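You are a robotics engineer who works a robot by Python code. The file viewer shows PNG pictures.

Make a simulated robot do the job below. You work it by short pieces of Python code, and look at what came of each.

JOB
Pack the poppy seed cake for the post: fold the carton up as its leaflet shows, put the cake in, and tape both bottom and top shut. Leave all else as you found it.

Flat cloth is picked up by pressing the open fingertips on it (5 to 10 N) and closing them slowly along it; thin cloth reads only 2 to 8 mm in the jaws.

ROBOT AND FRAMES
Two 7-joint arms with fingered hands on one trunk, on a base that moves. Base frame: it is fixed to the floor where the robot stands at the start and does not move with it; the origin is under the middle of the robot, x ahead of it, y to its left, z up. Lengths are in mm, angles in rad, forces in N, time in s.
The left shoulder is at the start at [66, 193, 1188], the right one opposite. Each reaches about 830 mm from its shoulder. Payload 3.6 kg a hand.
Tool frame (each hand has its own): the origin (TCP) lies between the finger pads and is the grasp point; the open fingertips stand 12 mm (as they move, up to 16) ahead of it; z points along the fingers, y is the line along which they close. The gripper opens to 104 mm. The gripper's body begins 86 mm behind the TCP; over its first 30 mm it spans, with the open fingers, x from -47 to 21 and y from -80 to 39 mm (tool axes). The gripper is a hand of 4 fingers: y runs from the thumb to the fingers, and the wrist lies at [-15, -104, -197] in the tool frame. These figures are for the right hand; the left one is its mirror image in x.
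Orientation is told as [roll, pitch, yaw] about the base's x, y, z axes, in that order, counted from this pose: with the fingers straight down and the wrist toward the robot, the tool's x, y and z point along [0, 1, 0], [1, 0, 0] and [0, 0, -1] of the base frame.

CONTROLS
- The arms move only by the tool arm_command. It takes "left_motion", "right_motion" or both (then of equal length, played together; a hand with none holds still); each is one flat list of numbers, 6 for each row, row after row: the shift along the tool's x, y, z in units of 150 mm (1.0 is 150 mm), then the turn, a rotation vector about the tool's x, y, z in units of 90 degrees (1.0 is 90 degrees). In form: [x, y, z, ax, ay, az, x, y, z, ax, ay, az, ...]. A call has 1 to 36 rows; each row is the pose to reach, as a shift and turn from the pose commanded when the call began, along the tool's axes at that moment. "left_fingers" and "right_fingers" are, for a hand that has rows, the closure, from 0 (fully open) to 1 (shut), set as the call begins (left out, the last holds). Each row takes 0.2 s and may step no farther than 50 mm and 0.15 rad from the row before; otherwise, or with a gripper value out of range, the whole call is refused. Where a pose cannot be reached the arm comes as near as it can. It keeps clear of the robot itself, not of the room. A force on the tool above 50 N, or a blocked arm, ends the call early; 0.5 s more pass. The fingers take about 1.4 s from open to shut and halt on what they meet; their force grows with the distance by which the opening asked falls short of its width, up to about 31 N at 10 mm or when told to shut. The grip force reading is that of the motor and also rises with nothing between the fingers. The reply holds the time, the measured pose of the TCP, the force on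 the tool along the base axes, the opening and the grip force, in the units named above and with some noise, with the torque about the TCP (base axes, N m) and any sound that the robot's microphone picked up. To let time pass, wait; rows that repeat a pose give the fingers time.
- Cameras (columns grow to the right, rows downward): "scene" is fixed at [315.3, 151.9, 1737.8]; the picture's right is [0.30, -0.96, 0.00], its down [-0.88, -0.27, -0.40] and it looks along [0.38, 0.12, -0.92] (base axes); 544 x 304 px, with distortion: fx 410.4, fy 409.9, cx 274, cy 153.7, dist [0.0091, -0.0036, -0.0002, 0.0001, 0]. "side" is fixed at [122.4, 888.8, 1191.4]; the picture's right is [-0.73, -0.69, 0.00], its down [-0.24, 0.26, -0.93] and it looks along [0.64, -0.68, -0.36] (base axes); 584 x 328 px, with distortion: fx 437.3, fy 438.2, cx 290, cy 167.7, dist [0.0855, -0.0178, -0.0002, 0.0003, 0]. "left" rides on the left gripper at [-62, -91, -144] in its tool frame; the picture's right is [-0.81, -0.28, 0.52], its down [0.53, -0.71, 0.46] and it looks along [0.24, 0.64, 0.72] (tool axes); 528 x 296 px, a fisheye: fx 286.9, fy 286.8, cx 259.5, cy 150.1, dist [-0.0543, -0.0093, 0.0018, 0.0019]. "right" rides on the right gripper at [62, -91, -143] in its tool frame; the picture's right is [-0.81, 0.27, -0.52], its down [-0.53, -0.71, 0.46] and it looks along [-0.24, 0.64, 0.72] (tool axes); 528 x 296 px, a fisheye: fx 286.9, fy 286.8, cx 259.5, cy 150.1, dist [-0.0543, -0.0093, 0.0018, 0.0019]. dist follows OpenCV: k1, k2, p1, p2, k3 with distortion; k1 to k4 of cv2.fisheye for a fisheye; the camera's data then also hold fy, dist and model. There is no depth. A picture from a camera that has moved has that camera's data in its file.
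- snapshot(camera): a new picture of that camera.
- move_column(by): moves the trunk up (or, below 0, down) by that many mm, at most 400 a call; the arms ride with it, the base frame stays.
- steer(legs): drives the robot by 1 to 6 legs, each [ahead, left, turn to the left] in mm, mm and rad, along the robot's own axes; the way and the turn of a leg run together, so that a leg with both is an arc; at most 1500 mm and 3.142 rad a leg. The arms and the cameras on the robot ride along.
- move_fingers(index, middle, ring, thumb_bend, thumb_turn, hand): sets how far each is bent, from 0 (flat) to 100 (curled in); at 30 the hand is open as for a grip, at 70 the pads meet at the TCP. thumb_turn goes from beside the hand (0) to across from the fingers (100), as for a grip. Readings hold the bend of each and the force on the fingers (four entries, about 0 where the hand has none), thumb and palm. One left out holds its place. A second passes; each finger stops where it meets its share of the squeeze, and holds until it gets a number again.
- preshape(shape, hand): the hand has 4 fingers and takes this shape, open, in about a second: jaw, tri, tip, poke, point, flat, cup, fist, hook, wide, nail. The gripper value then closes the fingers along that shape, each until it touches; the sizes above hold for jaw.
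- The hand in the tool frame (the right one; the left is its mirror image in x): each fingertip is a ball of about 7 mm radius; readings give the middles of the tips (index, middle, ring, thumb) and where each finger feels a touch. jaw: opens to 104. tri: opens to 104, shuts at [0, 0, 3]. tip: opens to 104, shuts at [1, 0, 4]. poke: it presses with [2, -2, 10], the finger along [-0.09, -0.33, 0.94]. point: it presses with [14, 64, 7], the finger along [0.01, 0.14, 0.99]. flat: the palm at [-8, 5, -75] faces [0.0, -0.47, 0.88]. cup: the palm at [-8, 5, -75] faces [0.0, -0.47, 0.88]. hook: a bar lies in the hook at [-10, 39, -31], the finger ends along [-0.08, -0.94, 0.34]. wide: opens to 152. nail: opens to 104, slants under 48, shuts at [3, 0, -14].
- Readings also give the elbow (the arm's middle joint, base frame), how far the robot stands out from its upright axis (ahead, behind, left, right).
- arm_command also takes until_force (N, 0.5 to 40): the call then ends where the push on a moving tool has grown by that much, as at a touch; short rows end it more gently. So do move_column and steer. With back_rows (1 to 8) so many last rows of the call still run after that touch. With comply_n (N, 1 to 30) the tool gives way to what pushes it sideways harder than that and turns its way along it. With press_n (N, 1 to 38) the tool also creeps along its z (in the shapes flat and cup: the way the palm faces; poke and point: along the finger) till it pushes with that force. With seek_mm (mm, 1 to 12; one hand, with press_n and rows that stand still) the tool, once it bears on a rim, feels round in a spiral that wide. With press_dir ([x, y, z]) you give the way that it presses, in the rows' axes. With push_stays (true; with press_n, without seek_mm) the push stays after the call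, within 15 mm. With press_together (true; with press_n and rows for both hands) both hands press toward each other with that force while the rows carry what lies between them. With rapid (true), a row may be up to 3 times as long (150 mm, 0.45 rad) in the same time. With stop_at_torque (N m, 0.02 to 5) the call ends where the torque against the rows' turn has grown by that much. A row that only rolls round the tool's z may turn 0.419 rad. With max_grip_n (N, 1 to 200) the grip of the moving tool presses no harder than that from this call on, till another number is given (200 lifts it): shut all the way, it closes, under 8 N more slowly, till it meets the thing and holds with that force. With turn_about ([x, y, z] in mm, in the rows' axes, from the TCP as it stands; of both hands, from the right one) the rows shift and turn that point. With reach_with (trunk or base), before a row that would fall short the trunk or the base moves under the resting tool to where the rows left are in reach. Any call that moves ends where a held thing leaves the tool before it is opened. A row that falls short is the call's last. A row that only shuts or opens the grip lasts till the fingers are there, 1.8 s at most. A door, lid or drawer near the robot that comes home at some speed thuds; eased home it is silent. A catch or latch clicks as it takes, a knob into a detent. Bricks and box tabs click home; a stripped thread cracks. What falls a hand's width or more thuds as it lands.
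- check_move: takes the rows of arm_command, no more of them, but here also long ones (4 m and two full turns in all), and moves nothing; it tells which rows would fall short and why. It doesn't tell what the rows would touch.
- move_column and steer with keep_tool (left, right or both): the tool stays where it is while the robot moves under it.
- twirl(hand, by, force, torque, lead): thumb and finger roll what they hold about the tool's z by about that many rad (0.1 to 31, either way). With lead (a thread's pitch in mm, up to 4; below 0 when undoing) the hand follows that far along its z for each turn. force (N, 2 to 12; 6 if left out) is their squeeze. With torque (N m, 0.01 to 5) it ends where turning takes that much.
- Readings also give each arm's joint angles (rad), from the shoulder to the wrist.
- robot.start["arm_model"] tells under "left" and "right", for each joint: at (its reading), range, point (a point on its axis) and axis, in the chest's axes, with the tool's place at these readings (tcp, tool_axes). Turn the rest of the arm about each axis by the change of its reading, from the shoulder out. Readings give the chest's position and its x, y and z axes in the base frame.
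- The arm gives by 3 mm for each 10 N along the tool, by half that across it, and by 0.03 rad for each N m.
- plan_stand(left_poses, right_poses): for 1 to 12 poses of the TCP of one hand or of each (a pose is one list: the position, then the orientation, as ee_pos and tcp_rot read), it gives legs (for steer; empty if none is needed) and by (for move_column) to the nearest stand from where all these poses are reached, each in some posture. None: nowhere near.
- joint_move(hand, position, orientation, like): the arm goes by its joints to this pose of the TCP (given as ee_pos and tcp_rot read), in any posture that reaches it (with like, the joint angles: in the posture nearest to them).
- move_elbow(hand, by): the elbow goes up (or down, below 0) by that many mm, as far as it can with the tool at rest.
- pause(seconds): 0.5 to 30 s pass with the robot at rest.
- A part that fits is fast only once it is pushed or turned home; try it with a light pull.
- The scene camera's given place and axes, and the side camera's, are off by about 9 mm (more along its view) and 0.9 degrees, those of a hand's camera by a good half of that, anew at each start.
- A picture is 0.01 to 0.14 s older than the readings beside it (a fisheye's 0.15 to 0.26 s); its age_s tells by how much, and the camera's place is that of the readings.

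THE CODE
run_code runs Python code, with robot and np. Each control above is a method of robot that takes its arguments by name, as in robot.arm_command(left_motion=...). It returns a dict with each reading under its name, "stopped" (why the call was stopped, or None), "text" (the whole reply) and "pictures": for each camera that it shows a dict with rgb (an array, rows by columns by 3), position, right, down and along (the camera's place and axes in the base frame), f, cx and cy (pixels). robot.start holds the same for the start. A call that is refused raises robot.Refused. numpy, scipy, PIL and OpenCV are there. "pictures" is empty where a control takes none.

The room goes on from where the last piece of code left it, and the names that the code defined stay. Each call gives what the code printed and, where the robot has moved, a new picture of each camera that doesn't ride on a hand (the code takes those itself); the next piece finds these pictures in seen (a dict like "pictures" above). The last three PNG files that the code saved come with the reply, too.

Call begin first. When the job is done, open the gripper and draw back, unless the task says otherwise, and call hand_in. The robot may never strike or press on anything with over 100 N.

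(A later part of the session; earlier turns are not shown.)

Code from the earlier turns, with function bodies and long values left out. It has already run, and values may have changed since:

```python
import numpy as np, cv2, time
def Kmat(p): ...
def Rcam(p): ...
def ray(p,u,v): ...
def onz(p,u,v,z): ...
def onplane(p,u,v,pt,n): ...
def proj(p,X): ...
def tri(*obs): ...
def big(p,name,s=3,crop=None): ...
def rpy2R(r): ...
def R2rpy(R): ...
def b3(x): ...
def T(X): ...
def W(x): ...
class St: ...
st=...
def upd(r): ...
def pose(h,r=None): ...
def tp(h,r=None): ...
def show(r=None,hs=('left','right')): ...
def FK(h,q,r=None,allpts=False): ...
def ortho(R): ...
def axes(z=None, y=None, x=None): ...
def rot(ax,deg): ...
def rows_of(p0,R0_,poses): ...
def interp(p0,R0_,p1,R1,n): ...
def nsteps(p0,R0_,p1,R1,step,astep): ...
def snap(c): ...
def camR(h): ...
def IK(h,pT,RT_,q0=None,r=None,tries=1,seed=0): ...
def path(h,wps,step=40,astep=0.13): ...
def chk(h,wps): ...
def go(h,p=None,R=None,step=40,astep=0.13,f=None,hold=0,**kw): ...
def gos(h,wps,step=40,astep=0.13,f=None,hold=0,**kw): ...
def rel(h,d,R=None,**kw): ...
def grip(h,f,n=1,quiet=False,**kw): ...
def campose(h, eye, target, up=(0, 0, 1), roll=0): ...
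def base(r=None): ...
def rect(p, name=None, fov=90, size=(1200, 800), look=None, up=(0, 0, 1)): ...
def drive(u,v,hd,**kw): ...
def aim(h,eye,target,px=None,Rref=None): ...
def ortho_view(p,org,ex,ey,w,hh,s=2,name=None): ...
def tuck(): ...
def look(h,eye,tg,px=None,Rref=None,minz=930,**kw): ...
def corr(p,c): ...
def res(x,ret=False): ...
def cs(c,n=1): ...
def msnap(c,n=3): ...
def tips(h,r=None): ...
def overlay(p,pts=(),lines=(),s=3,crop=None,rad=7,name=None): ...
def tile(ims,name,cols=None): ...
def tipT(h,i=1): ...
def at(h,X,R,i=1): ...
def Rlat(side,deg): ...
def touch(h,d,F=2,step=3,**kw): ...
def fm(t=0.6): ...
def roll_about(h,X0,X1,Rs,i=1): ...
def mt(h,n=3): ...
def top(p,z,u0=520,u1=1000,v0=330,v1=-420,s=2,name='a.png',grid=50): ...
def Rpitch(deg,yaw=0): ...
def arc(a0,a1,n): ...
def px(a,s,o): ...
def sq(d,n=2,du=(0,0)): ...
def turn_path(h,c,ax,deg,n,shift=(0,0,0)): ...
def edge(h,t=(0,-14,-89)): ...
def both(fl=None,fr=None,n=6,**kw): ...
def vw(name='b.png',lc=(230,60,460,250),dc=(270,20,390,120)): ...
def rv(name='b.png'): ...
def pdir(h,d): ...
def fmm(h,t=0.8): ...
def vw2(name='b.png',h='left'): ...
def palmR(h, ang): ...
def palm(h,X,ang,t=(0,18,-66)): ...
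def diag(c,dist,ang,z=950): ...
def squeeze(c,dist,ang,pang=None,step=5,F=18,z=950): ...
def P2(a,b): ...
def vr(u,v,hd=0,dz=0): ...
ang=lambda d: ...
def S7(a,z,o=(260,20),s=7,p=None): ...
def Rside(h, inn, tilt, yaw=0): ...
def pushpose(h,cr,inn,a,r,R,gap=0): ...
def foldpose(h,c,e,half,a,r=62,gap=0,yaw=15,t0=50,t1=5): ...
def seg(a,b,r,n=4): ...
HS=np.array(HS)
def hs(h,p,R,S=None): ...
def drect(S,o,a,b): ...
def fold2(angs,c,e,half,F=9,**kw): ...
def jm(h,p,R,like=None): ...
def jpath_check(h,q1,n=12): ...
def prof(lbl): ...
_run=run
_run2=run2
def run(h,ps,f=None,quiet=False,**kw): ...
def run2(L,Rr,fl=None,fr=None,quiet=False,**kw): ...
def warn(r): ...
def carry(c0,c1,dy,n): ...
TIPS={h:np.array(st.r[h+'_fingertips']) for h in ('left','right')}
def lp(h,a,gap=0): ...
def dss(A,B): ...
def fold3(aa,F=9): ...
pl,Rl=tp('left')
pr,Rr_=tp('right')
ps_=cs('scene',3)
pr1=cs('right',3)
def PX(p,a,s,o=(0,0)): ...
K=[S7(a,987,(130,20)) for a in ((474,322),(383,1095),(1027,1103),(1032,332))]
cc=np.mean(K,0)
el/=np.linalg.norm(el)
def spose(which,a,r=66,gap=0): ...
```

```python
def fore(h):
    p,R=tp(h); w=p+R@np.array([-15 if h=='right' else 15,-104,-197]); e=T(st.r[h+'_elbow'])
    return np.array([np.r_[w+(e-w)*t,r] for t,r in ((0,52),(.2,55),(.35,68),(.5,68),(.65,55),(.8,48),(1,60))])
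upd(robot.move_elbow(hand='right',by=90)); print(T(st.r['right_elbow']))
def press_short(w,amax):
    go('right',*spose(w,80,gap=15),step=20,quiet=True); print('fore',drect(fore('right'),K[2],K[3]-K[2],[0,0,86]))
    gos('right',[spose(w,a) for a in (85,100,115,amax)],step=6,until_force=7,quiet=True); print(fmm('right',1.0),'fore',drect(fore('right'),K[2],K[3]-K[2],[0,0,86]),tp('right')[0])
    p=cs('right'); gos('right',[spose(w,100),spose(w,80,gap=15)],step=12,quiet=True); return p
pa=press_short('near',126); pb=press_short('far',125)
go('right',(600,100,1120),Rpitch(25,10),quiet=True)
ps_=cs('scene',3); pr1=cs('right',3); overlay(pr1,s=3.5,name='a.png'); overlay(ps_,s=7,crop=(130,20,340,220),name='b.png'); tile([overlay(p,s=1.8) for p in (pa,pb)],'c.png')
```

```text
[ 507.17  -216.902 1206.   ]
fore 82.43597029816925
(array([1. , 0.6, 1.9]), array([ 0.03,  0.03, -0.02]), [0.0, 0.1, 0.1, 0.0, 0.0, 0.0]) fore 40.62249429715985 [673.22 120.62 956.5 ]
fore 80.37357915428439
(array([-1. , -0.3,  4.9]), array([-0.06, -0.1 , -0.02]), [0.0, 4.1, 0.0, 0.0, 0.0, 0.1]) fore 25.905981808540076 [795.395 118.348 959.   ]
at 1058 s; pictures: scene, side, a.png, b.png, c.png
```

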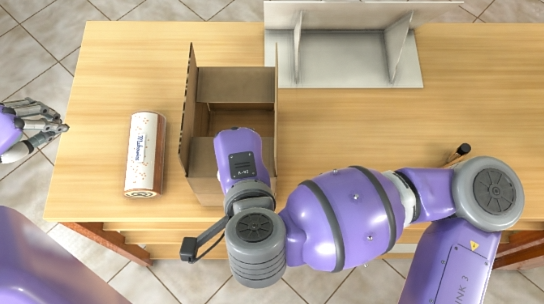

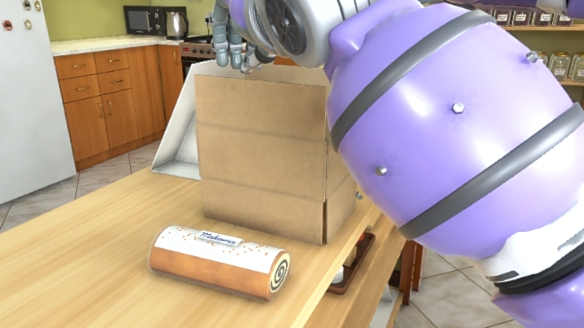

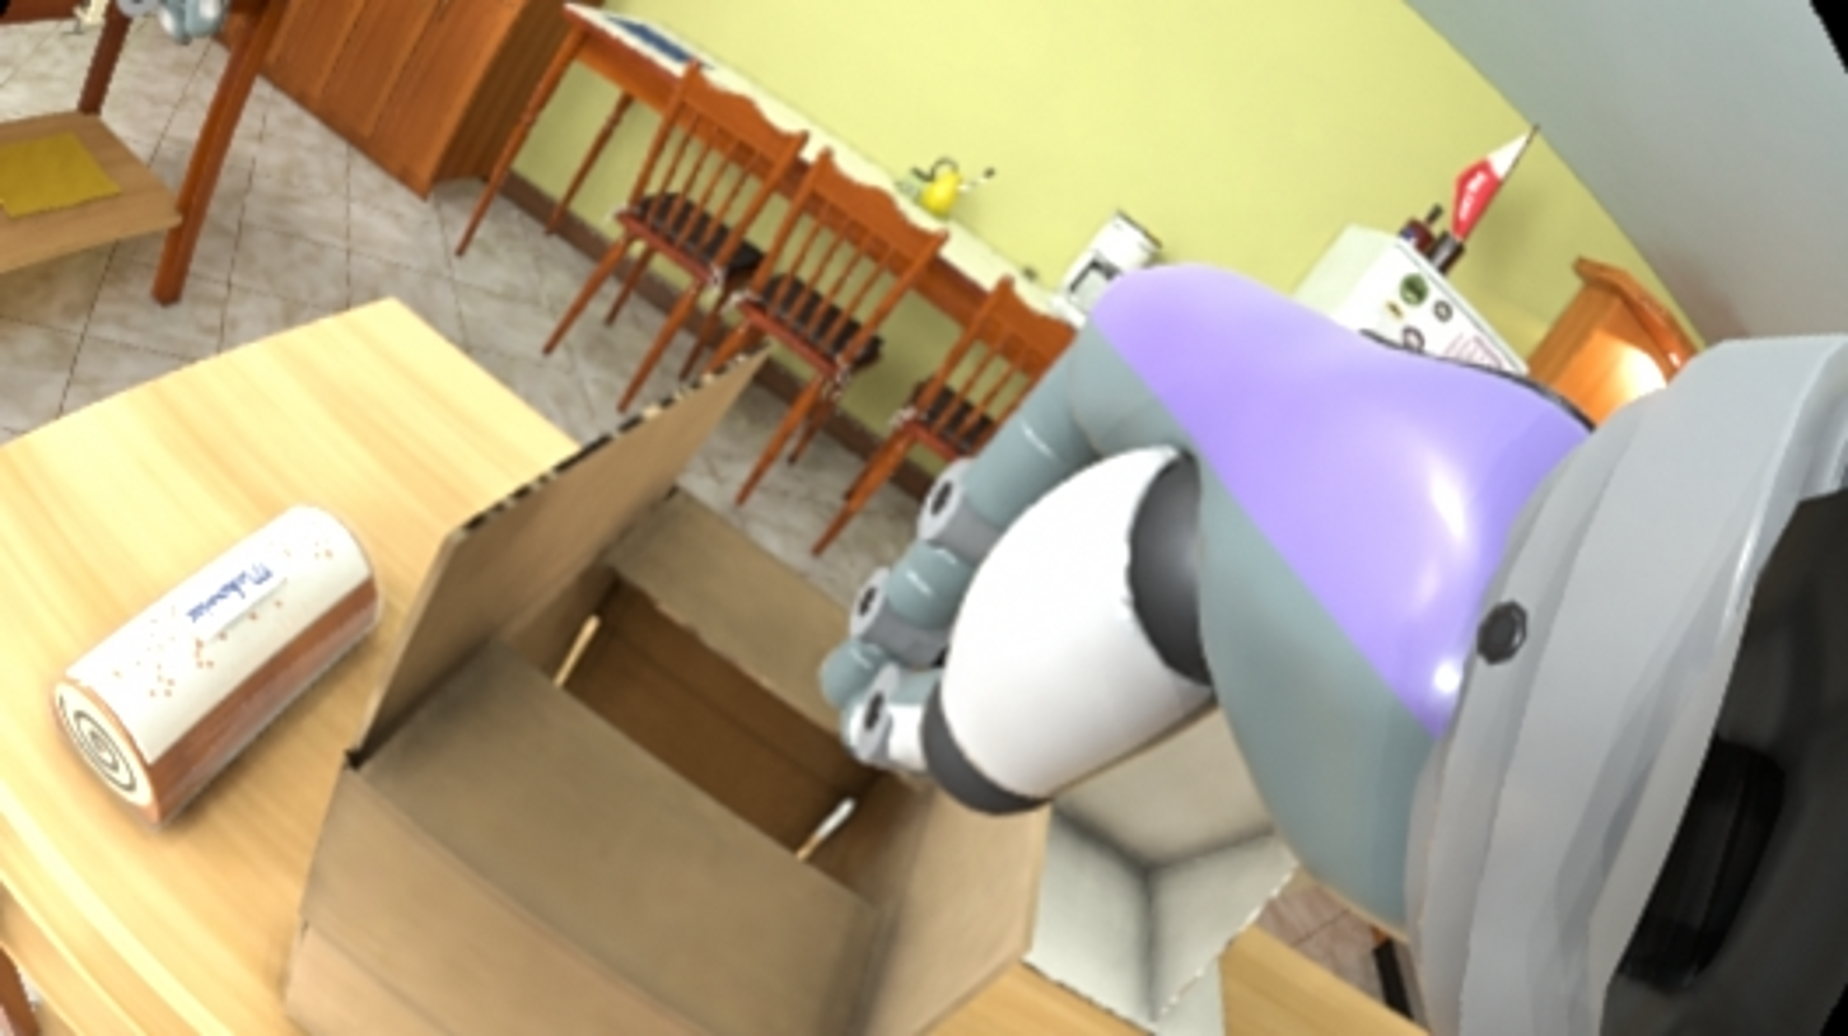

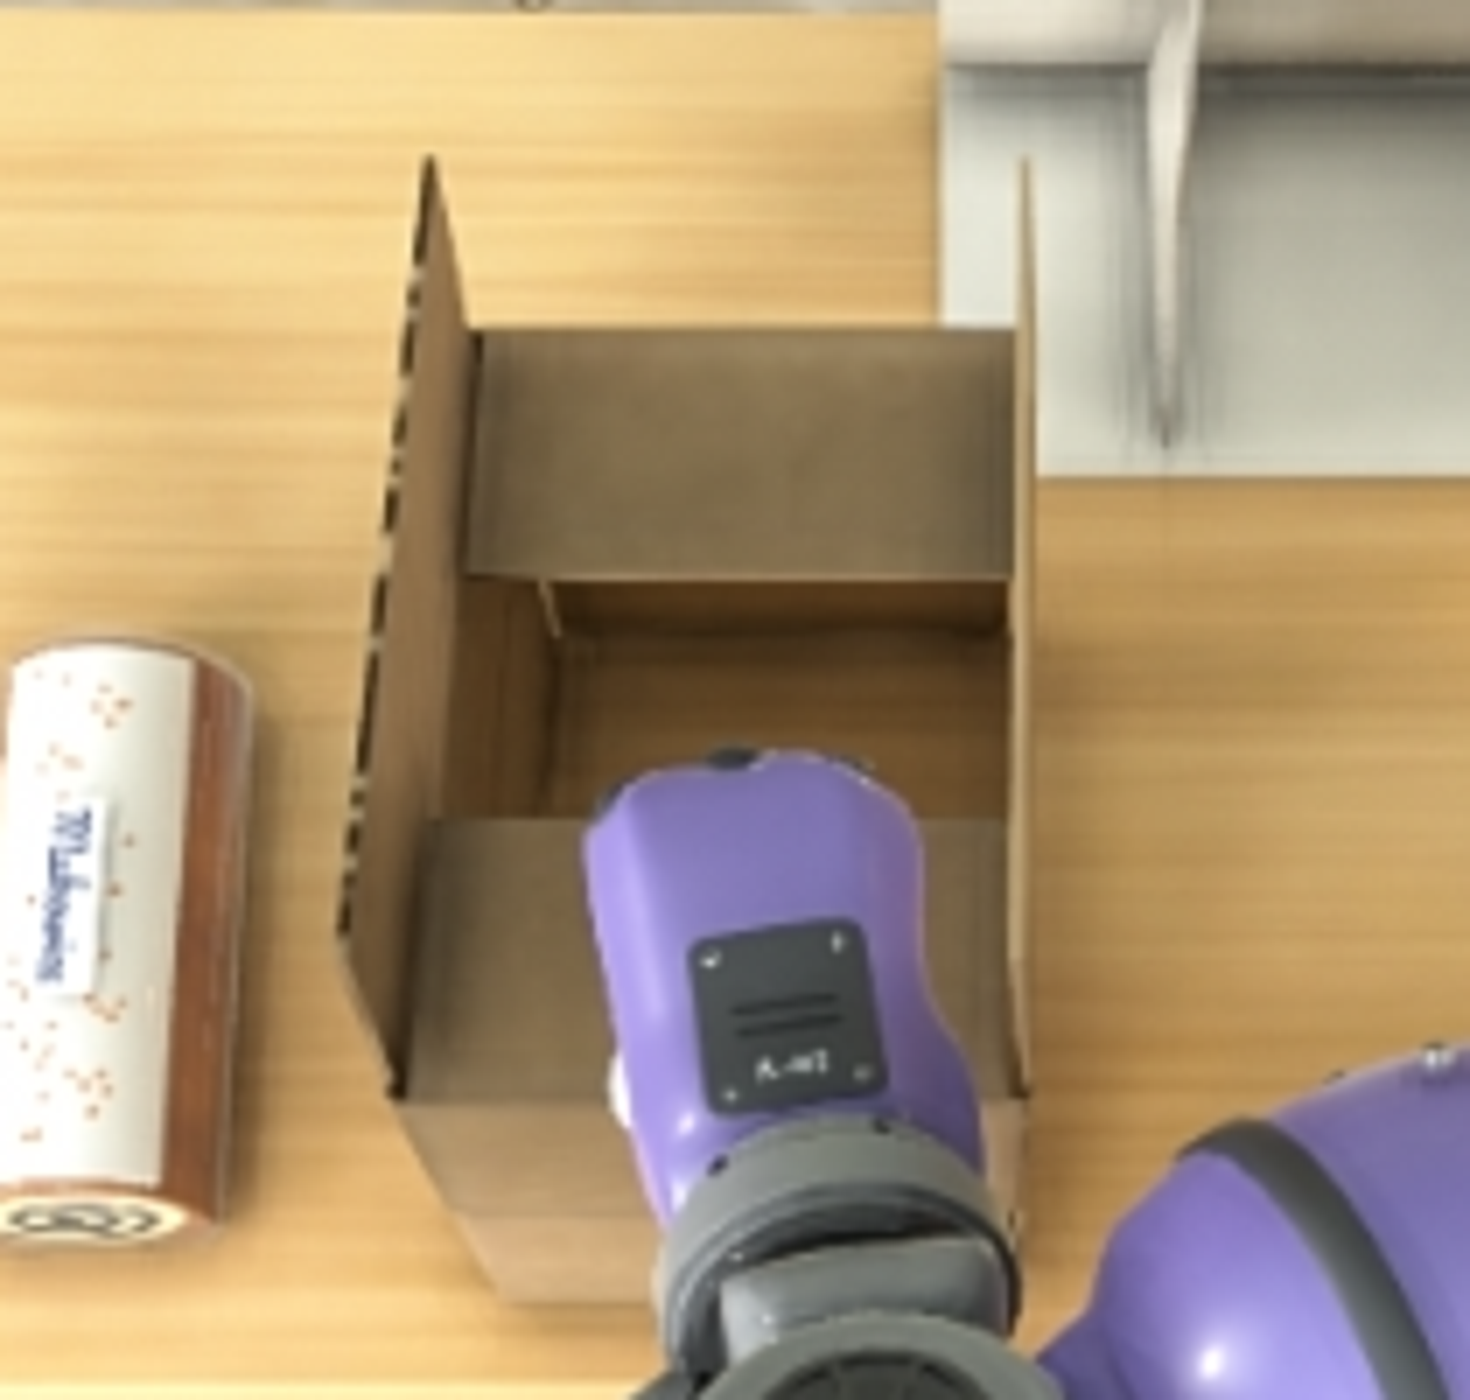

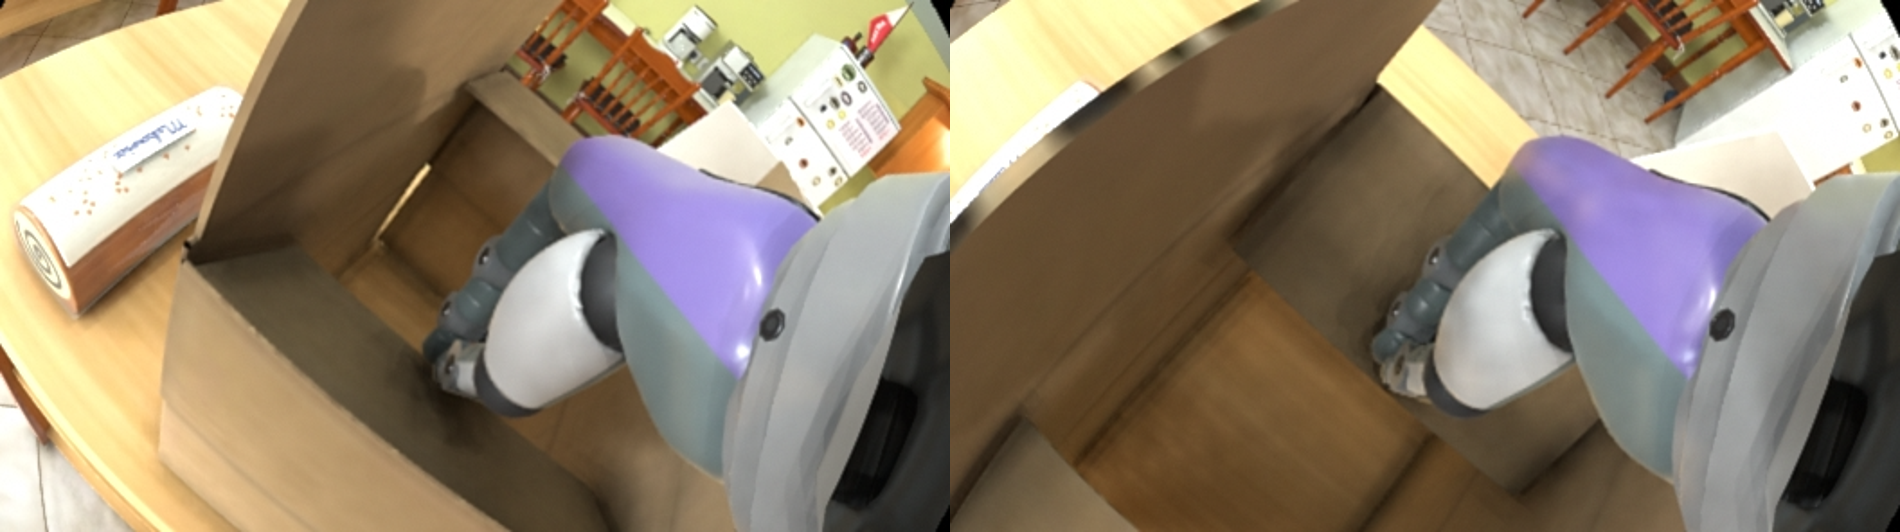

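```python
K=[S7(a,987,(130,20)) for a in ((470,325),(388,1099),(1031,1100),(1030,327))]; cc=np.mean(K,0); cc[2]=987.5
e_=(K[0]-K[3]+K[1]-K[2]); e_/=np.linalg.norm(e_); print(np.round(K,1),cc,e_)
TIPS={h:np.array(st.r[h+'_fingertips']) for h in ('left','right')}
gos('right',[((660,-60,1130),Rside('right',e_,45,40))],quiet=True)
run2(path('left',[lp('left',-3,25)+(12,)]),path('right',[lp('right',3,25)+(12,)]),quiet=True)
fold3([(-3,3),(5,8),(15,15),(25,25)]); p1=cs('scene',2)
fold3([(32,32),(40,40),(50,50),(60,60)]); p2=cs('scene',2)
tile([overlay(p,s=4.5,crop=(130,20,340,220)) for p in (p1,p2)],'a.png')
```

```text
[[861.5 196.7 987. ]
 [610.3 199.  987. ]
 [612.1  24.4 987. ]
 [863.9  25.6 987. ]] [736.951 111.434 987.5  ] [-0.012  1.     0.   ]
  !! right hand out of reach, approached as far as the arm can: row 1 (row 1: joint 4 at its end (1 is at the shoulder); short by 9.0 mm and 0.035 rad)
  !! stopped: stopped in row 6 (right hand): the force on the tool changed by as much as was asked; the commanded pose now lies on the row's line, as far along as the tool got
(25, 25) (array([-0.6, -0.3,  0. ]), array([1. , 0.1, 1.5])) [0.0, 0.1, 0.0, 0.0, 0.0, 0.0] [0.0, 0.0, 0.0, 0.0, 0.4, 0.0]
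(60, 60) (array([-0.1,  0.9,  2.8]), array([0.7, 1.3, 0.1])) [0.0, 0.0, 0.0, 0.0, 0.0, 0.1] [0.1, 0.1, 0.1, 0.0, 0.1, 0.1]
at 1071 s; pictures: scene, side, a.png
```

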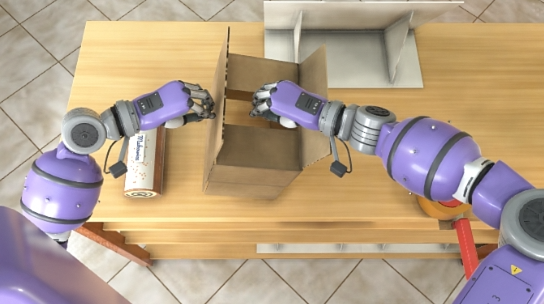

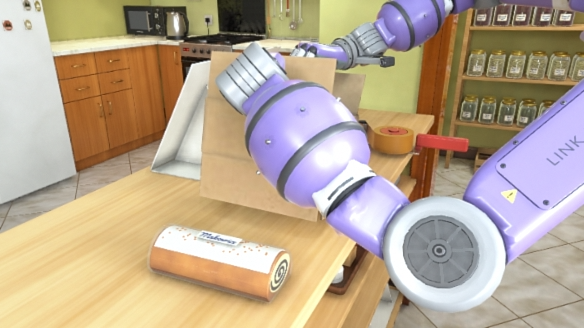

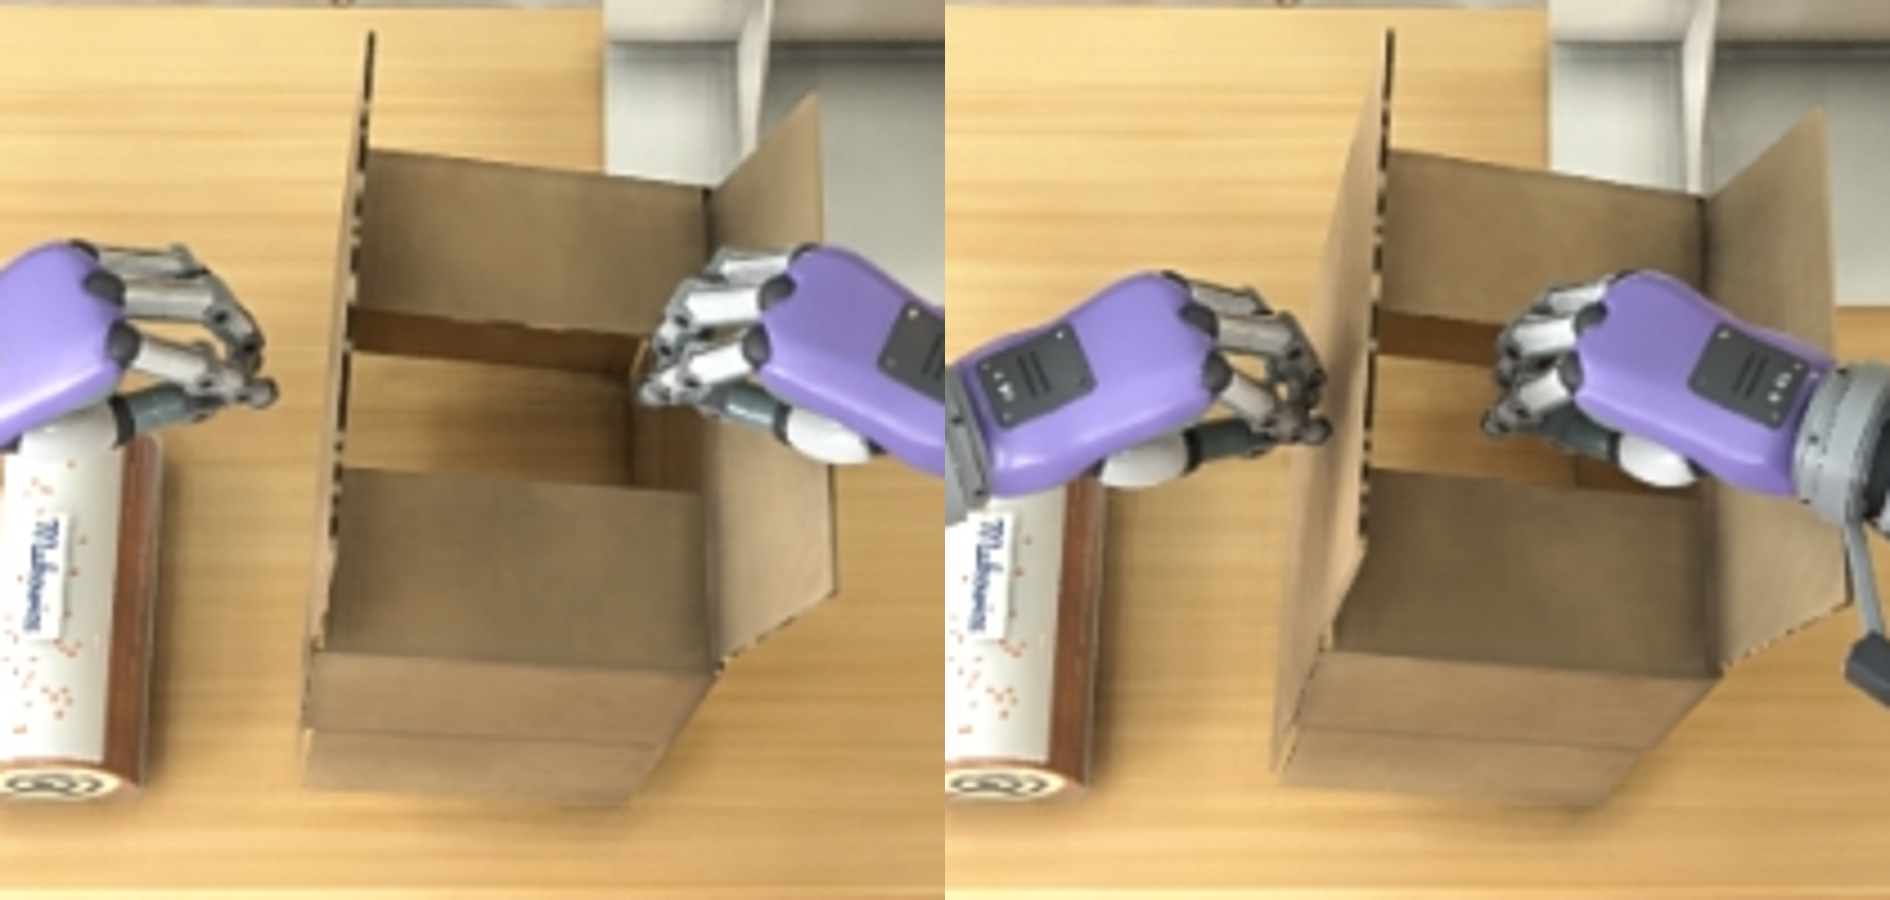

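```python
class Short(Exception): pass
def fell(r): return 'out of reach' in r['text']
def run(h,ps,f=None,quiet=False,**kw):
    r=_run(h,ps,f,quiet,**kw)
    if quiet: warn(r)
    if fell(r): raise Short('move fell short')
    return r
def run2(L,Rr,fl=None,fr=None,quiet=False,**kw):
    r=_run2(L,Rr,fl,fr,quiet,**kw)
    if quiet: warn(r)
    if fell(r): raise Short('move fell short')
    return r
show()
tile([overlay(cs('left'),s=1.8),overlay(cs('right'),s=1.8)],'a.png')
ps_=cs('scene',3); overlay(ps_,s=6,crop=(130,10,380,220),name='b.png')
```

```text
left T [ 726.5  157.2 1026.8] x [ 0.9   0.43 -0.  ] y [ 0.32 -0.67  0.67] z [ 0.29 -0.6  -0.74] F [-0.1  0.9  2.8] M [-0.03  0.02  0.03] gap 0.2 gf 4.7 ff [0.0, 0.0, 0.0, 0.0, 0.0, 0.1] q [ 1.04  0.5  -0.34  1.71  1.57 -0.97 -0.74]
right T [ 729.5   65.3 1026.2] x [-0.91  0.41 -0.  ] y [0.3  0.67 0.67] z [ 0.28  0.61 -0.74] F [0.7 1.3 0.1] M [-0.01  0.03 -0.02] gap 0.1 gf 12.3 ff [0.1, 0.1, 0.1, 0.0, 0.1, 0.1] q [ 2.2   0.83 -2.14  1.67  0.66  0.43  0.88]
at 1075 s; pictures: a.png, b.png
```

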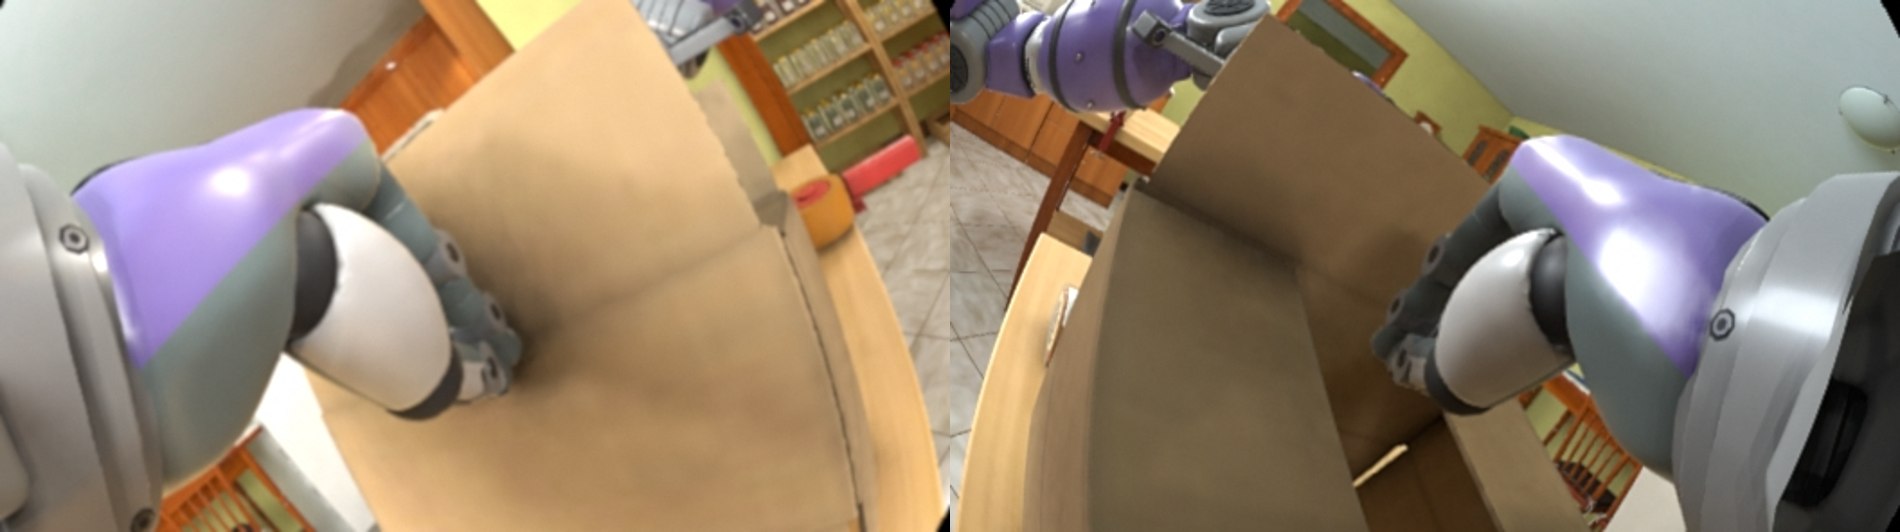

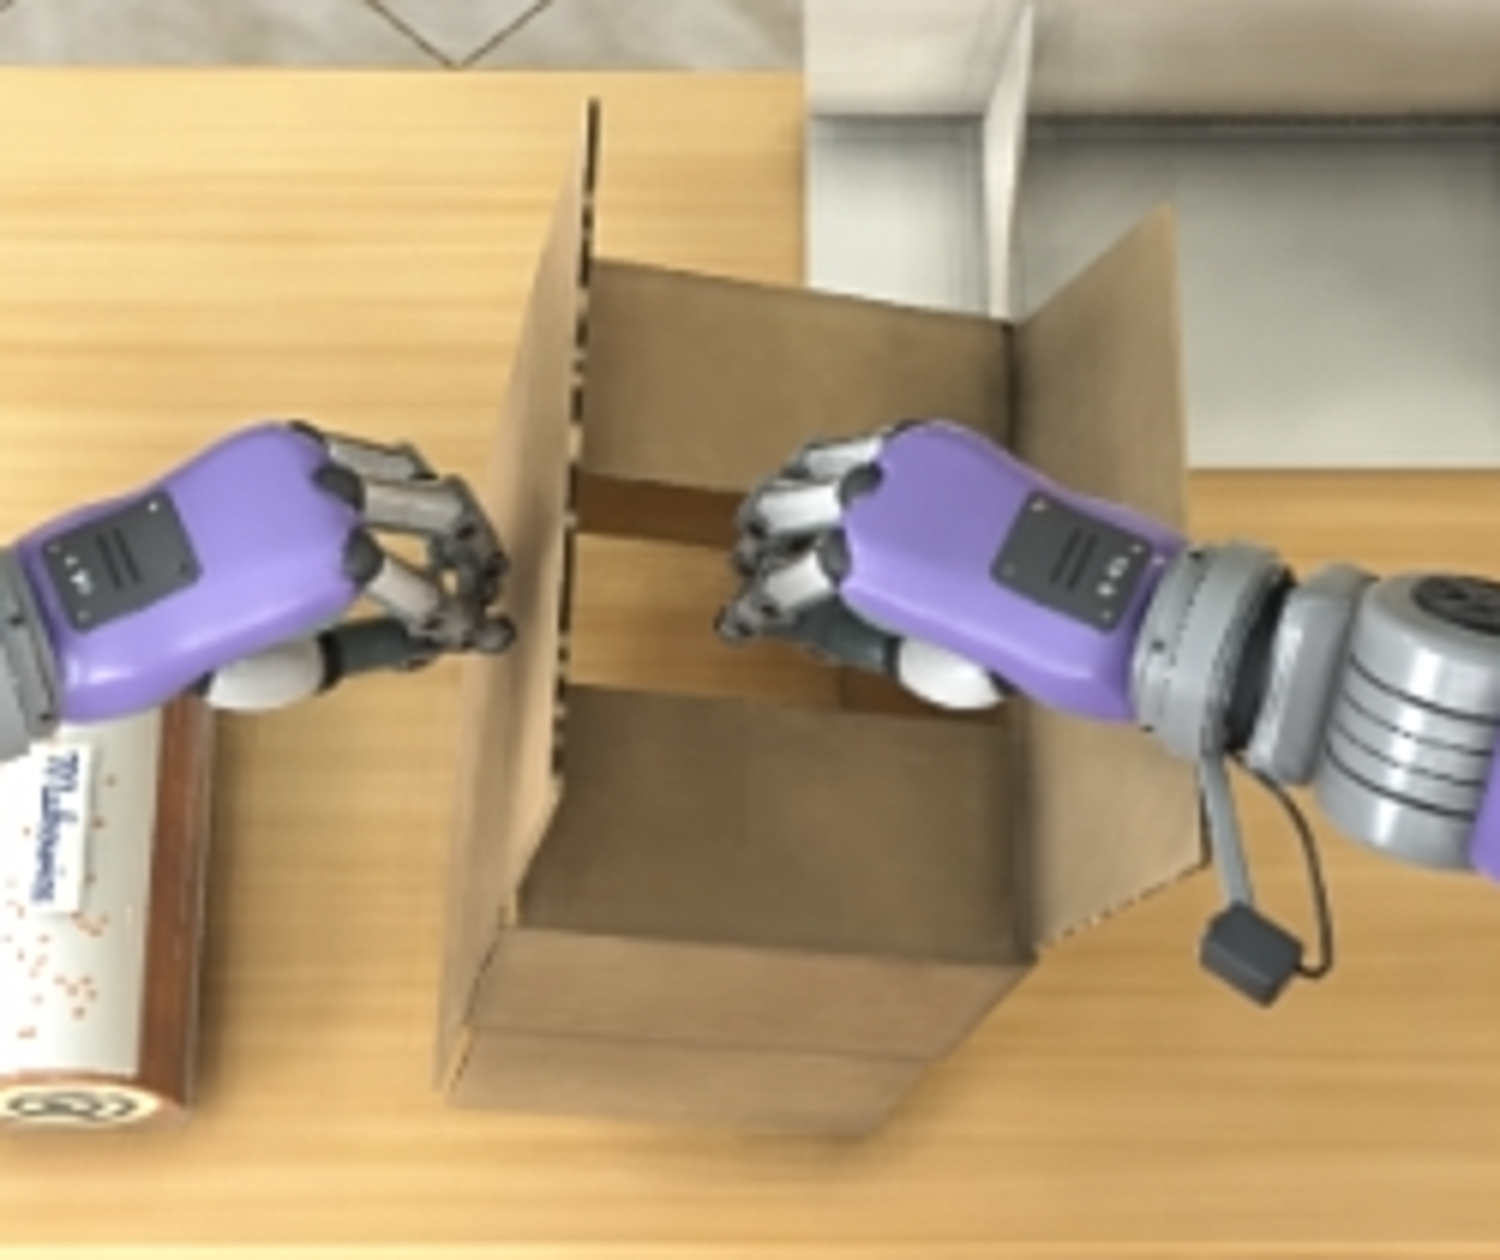

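```python
p,R=tp('right'); print(chk('right',[(p+[0,0,100],R),(p+[0,-150,100],R)]))
go('right',p+[0,0,100],R,step=8); 
rel('left',(0,85,-10),step=5)
go('right',p+[0,-150,100],R,quiet=True)
ps_=cs('scene',3); pd_=cs('side',2); overlay(ps_,s=7,crop=(130,20,340,220),name='b.png')
```

```text
['every row is in reach']
right T [ 728.3   64.2 1123.9] x [-0.91  0.41  0.  ] y [0.31 0.67 0.67] z [ 0.28  0.61 -0.74] F [ 0.5 -0.1 -0.3] M [0.   0.01 0.01] gap 0.1 gf 12.0 ff [0.1, 0.0, 0.0, 0.0, 0.0, 0.1] q [ 2.5   0.82 -2.26  1.72  0.62  0.43  1.14]
left T [ 726.1  241.5 1015.2] x [ 0.9   0.44 -0.  ] y [ 0.32 -0.67  0.67] z [ 0.29 -0.6  -0.74] F [ 0.4  0.4 -0.2] M [0.02 0.06 0.  ] gap 0.2 gf 11.9 ff [0.0, 0.1, 0.0, 0.0, 0.0, 0.1] q [ 0.97  0.6  -0.2   1.61  1.76 -1.09 -0.94]
at 1087 s; pictures: scene, side, b.png
```

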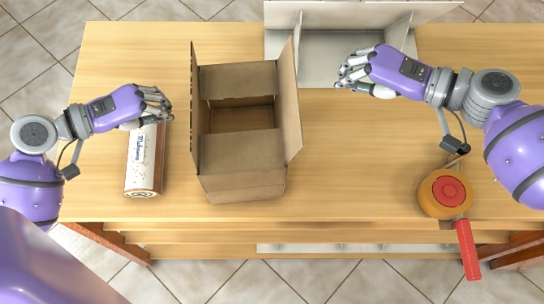

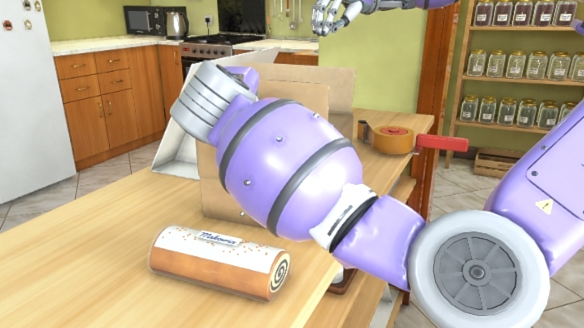

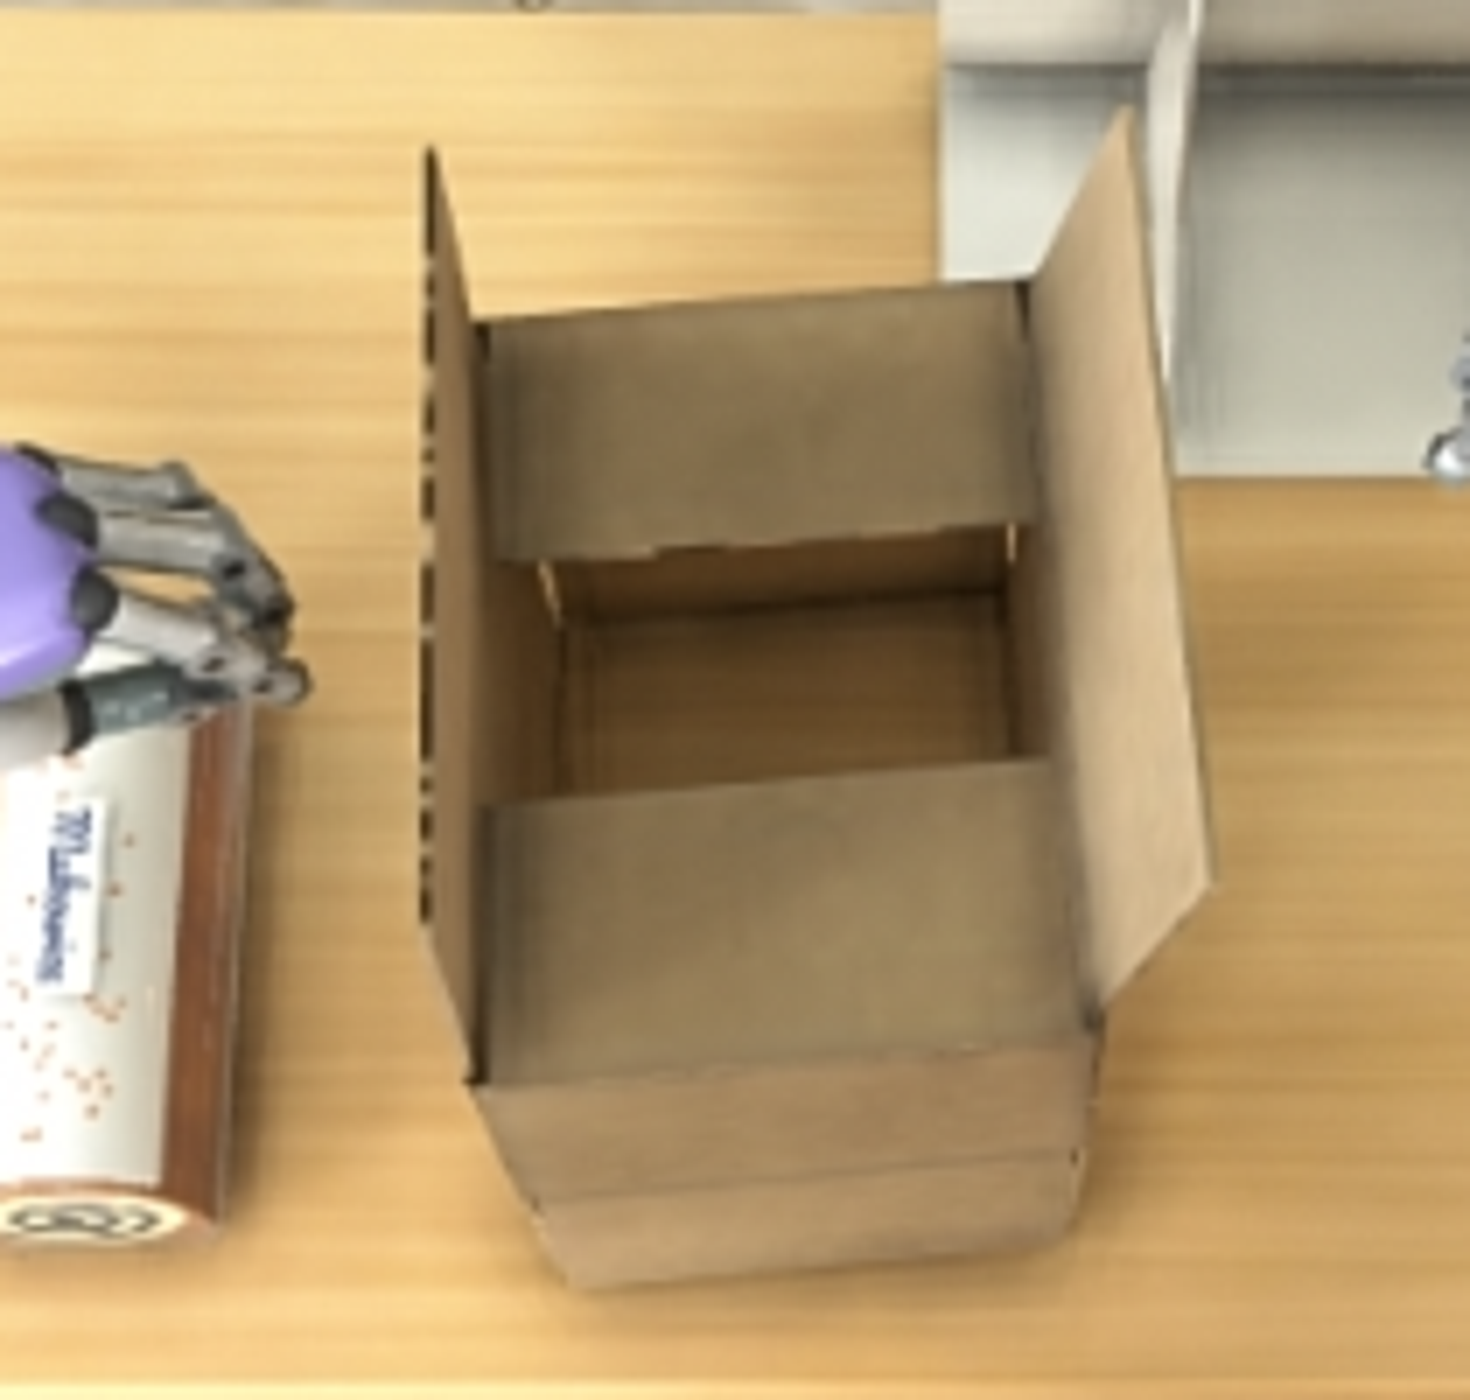

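```python
K=[S7(a,987,(130,20)) for a in ((472,322),(468,1087),(1103,1038),(1032,278))]; cc=np.mean(K,0); cc[2]=987.5
e_=(K[0]-K[3]+K[1]-K[2]); e_/=np.linalg.norm(e_); print(np.round(K,1),cc,e_)
upd(robot.move_elbow(hand='right',by=-130)); show(hs=('right',))
def fold3(aa,F=9):
    r=run2(path('left',[lp('left',a[0]) for a in aa],step=12,astep=0.08),path('right',[lp('right',a[1]) for a in aa],step=12,astep=0.08),quiet=True,until_force=F); print(aa[-1],fm(),st.r['left_finger forces'],st.r['right_finger forces'])
    if r['stopped']: raise Short('stopped')
run2(path('left',[lp('left',-3,15)+(10,)]),path('right',[lp('right',-21,15)+(10,)]),quiet=True)
fold3([(-3,-21),(3,-11),(10,0),(18,12),(25,22)]); p1=cs('scene',2)
fold3([(32,31),(40,40),(50,50),(60,60)]); p2=cs('scene',2)
tile([overlay(p,s=4.5,crop=(130,20,340,220)) for p in (p1,p2)],'a.png')
```

```text
[[862.6 196.2 987. ]
 [614.  177.6 987. ]
 [630.5   4.7 987. ]
 [882.   25.1 987. ]] [747.277 100.893 987.5  ] [-0.104  0.995 -0.   ]
right T [ 731.7  -85.2 1128.2] x [-0.91  0.41  0.  ] y [0.31 0.68 0.67] z [ 0.27  0.61 -0.74] F [ 0.2 -0.1 -1.1] M [0. 0. 0.] gap 0.1 gf 11.9 ff [0.1, 0.0, 0.0, 0.0, 0.0, 0.0] q [ 1.5   1.04 -0.78  1.5  -0.76  0.96  2.09]
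(25, 22) (array([-1.7,  4.5,  3.1]), array([-0. , -6.6,  0. ])) [0.0, 0.1, 0.1, 0.0, 0.1, 0.1] [0.0, 0.0, 0.0, 0.0, 0.1, 0.0]
(60, 60) (array([0.5, 4.7, 3.4]), array([ 0.2, -3.8,  3.7])) [0.1, 0.0, 0.0, 0.1, 0.0, 0.0] [0.1, 0.0, 0.0, 0.1, 0.1, 0.0]
at 1098 s; pictures: scene, side, a.png
```

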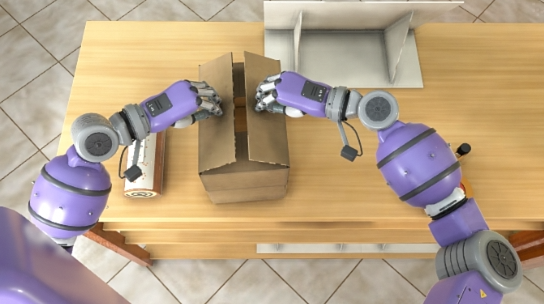

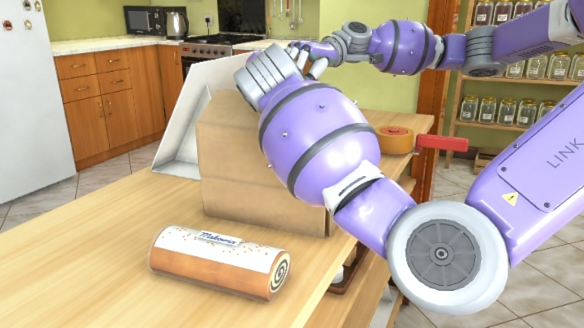

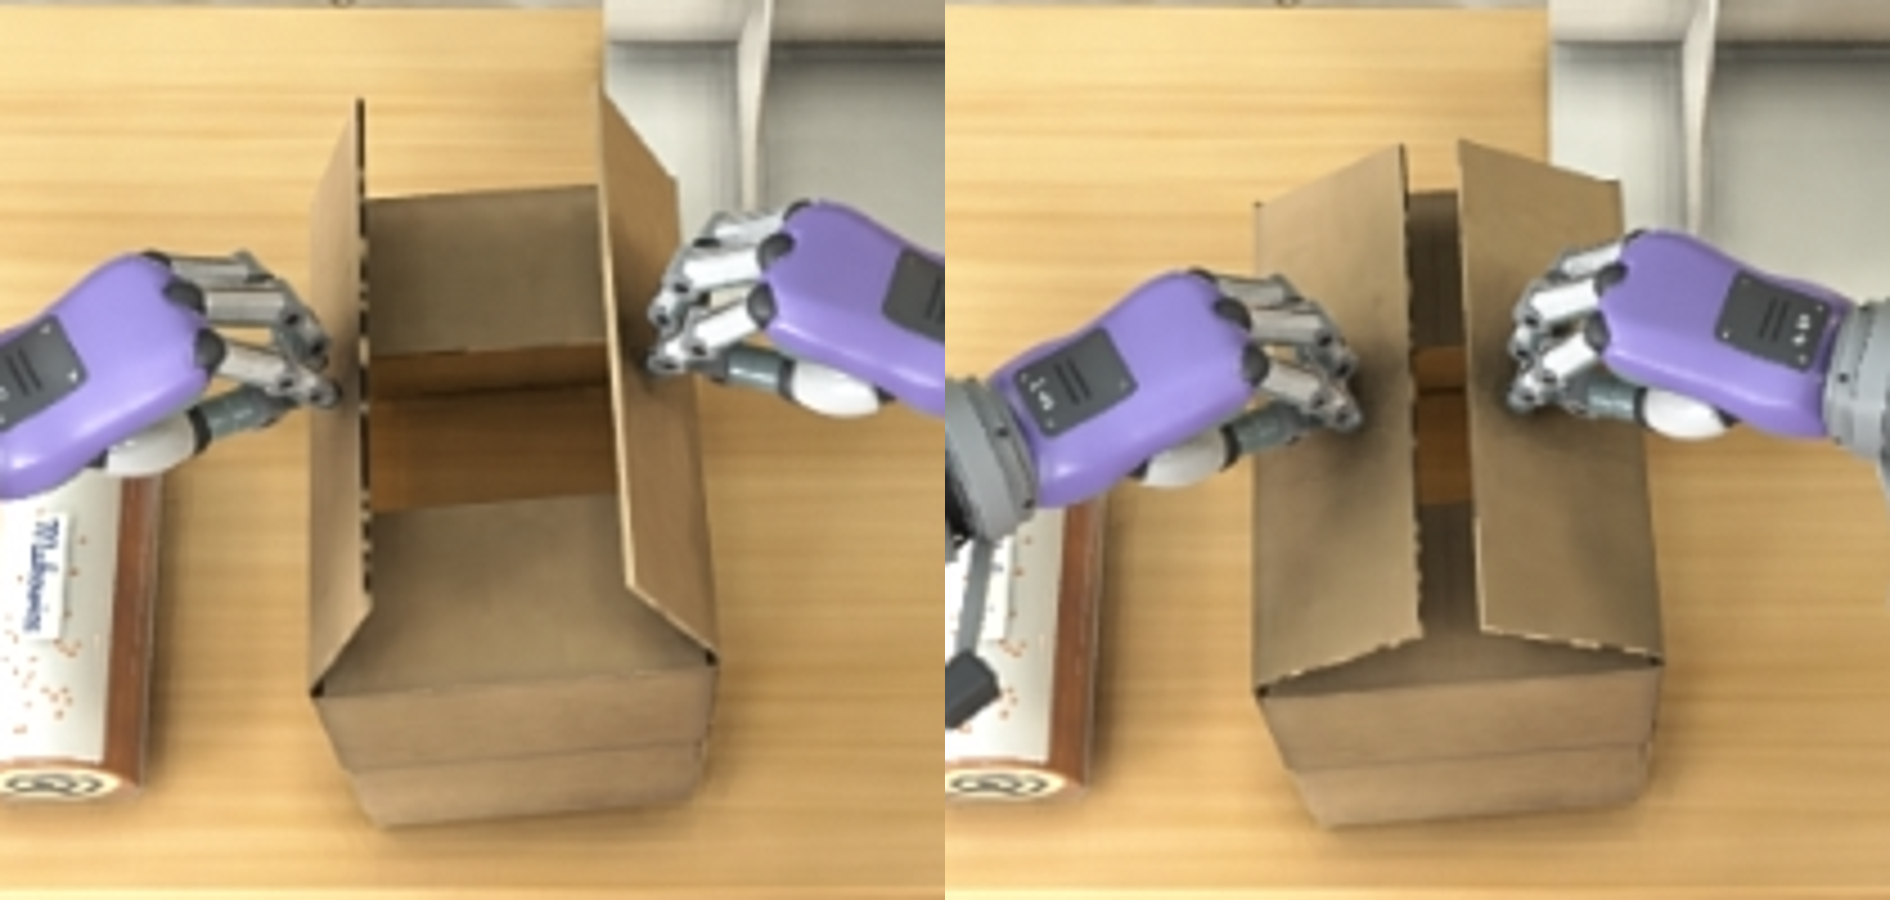

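```python
for a in (70,80,86,90): fold3([(a,a)],F=5)
print(fm(1.5)); upd(robot.pause(seconds=8)); print(fm(1.5)); show()
p2=cs('scene',2); tile([overlay(p2,s=4.5,crop=(130,20,340,220)),overlay(cs('right',2),s=1.8)],'a.png')
```

```text
(70, 70) (array([-1.4,  4.3,  5.9]), array([ 1. , -2.9,  4. ])) [0.0, 0.0, 0.1, 0.0, 0.0, 0.0] [0.1, 0.0, 0.0, 0.1, 0.1, 0.0]
(80, 80) (array([0.4, 2.8, 4.1]), array([ 0.6, -2.9,  5.3])) [0.1, 0.0, 0.1, 0.0, 0.1, 0.0] [0.0, 0.0, 0.1, 0.0, 0.1, 0.0]
(86, 86) (array([-0.9,  1. ,  5.6]), array([-1.7, -2.8,  3.7])) [0.0, 0.0, 0.0, 0.0, 0.0, 0.1] [0.0, 0.1, 0.1, 0.0, 0.0, 0.0]
(90, 90) (array([-1.3,  0.3,  5.3]), array([-0.6,  0.7,  3.2])) [0.0, 0.0, 0.1, 0.2, 0.1, 0.0] [0.0, 0.0, 0.0, 0.0, 0.0, 0.0]
(array([-1.4,  0.8,  4.8]), array([-0.9,  0.9,  3.9]))
(array([-0.3,  0.7,  4.6]), array([0.5, 0.3, 3.8]))
left T [737.5 129.5 999.8] x [0.86 0.51 0.  ] y [ 0.4  -0.67  0.63] z [ 0.32 -0.54 -0.78] F [-0.3  0.7  4.6] M [-0.02 -0.03  0.02] gap 0.2 gf 11.7 ff [0.0, 0.1, 0.0, 0.1, 0.0, 0.0] q [ 1.03  0.47 -0.44  1.73  1.36 -0.88 -0.6 ]
right T [742.8  65.4 997.3] x [-0.94  0.33  0.  ] y [0.26 0.74 0.62] z [ 0.21  0.59 -0.78] F [0.5 0.3 3.8] M [ 0.03 -0.05 -0.02] gap 0.1 gf 5.0 ff [0.1, 0.0, 0.0, 0.1, 0.0, 0.1] q [ 1.44  0.74 -1.02  1.48 -0.93  0.71  2.02]
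at 1116 s; pictures: scene, side, a.png
```

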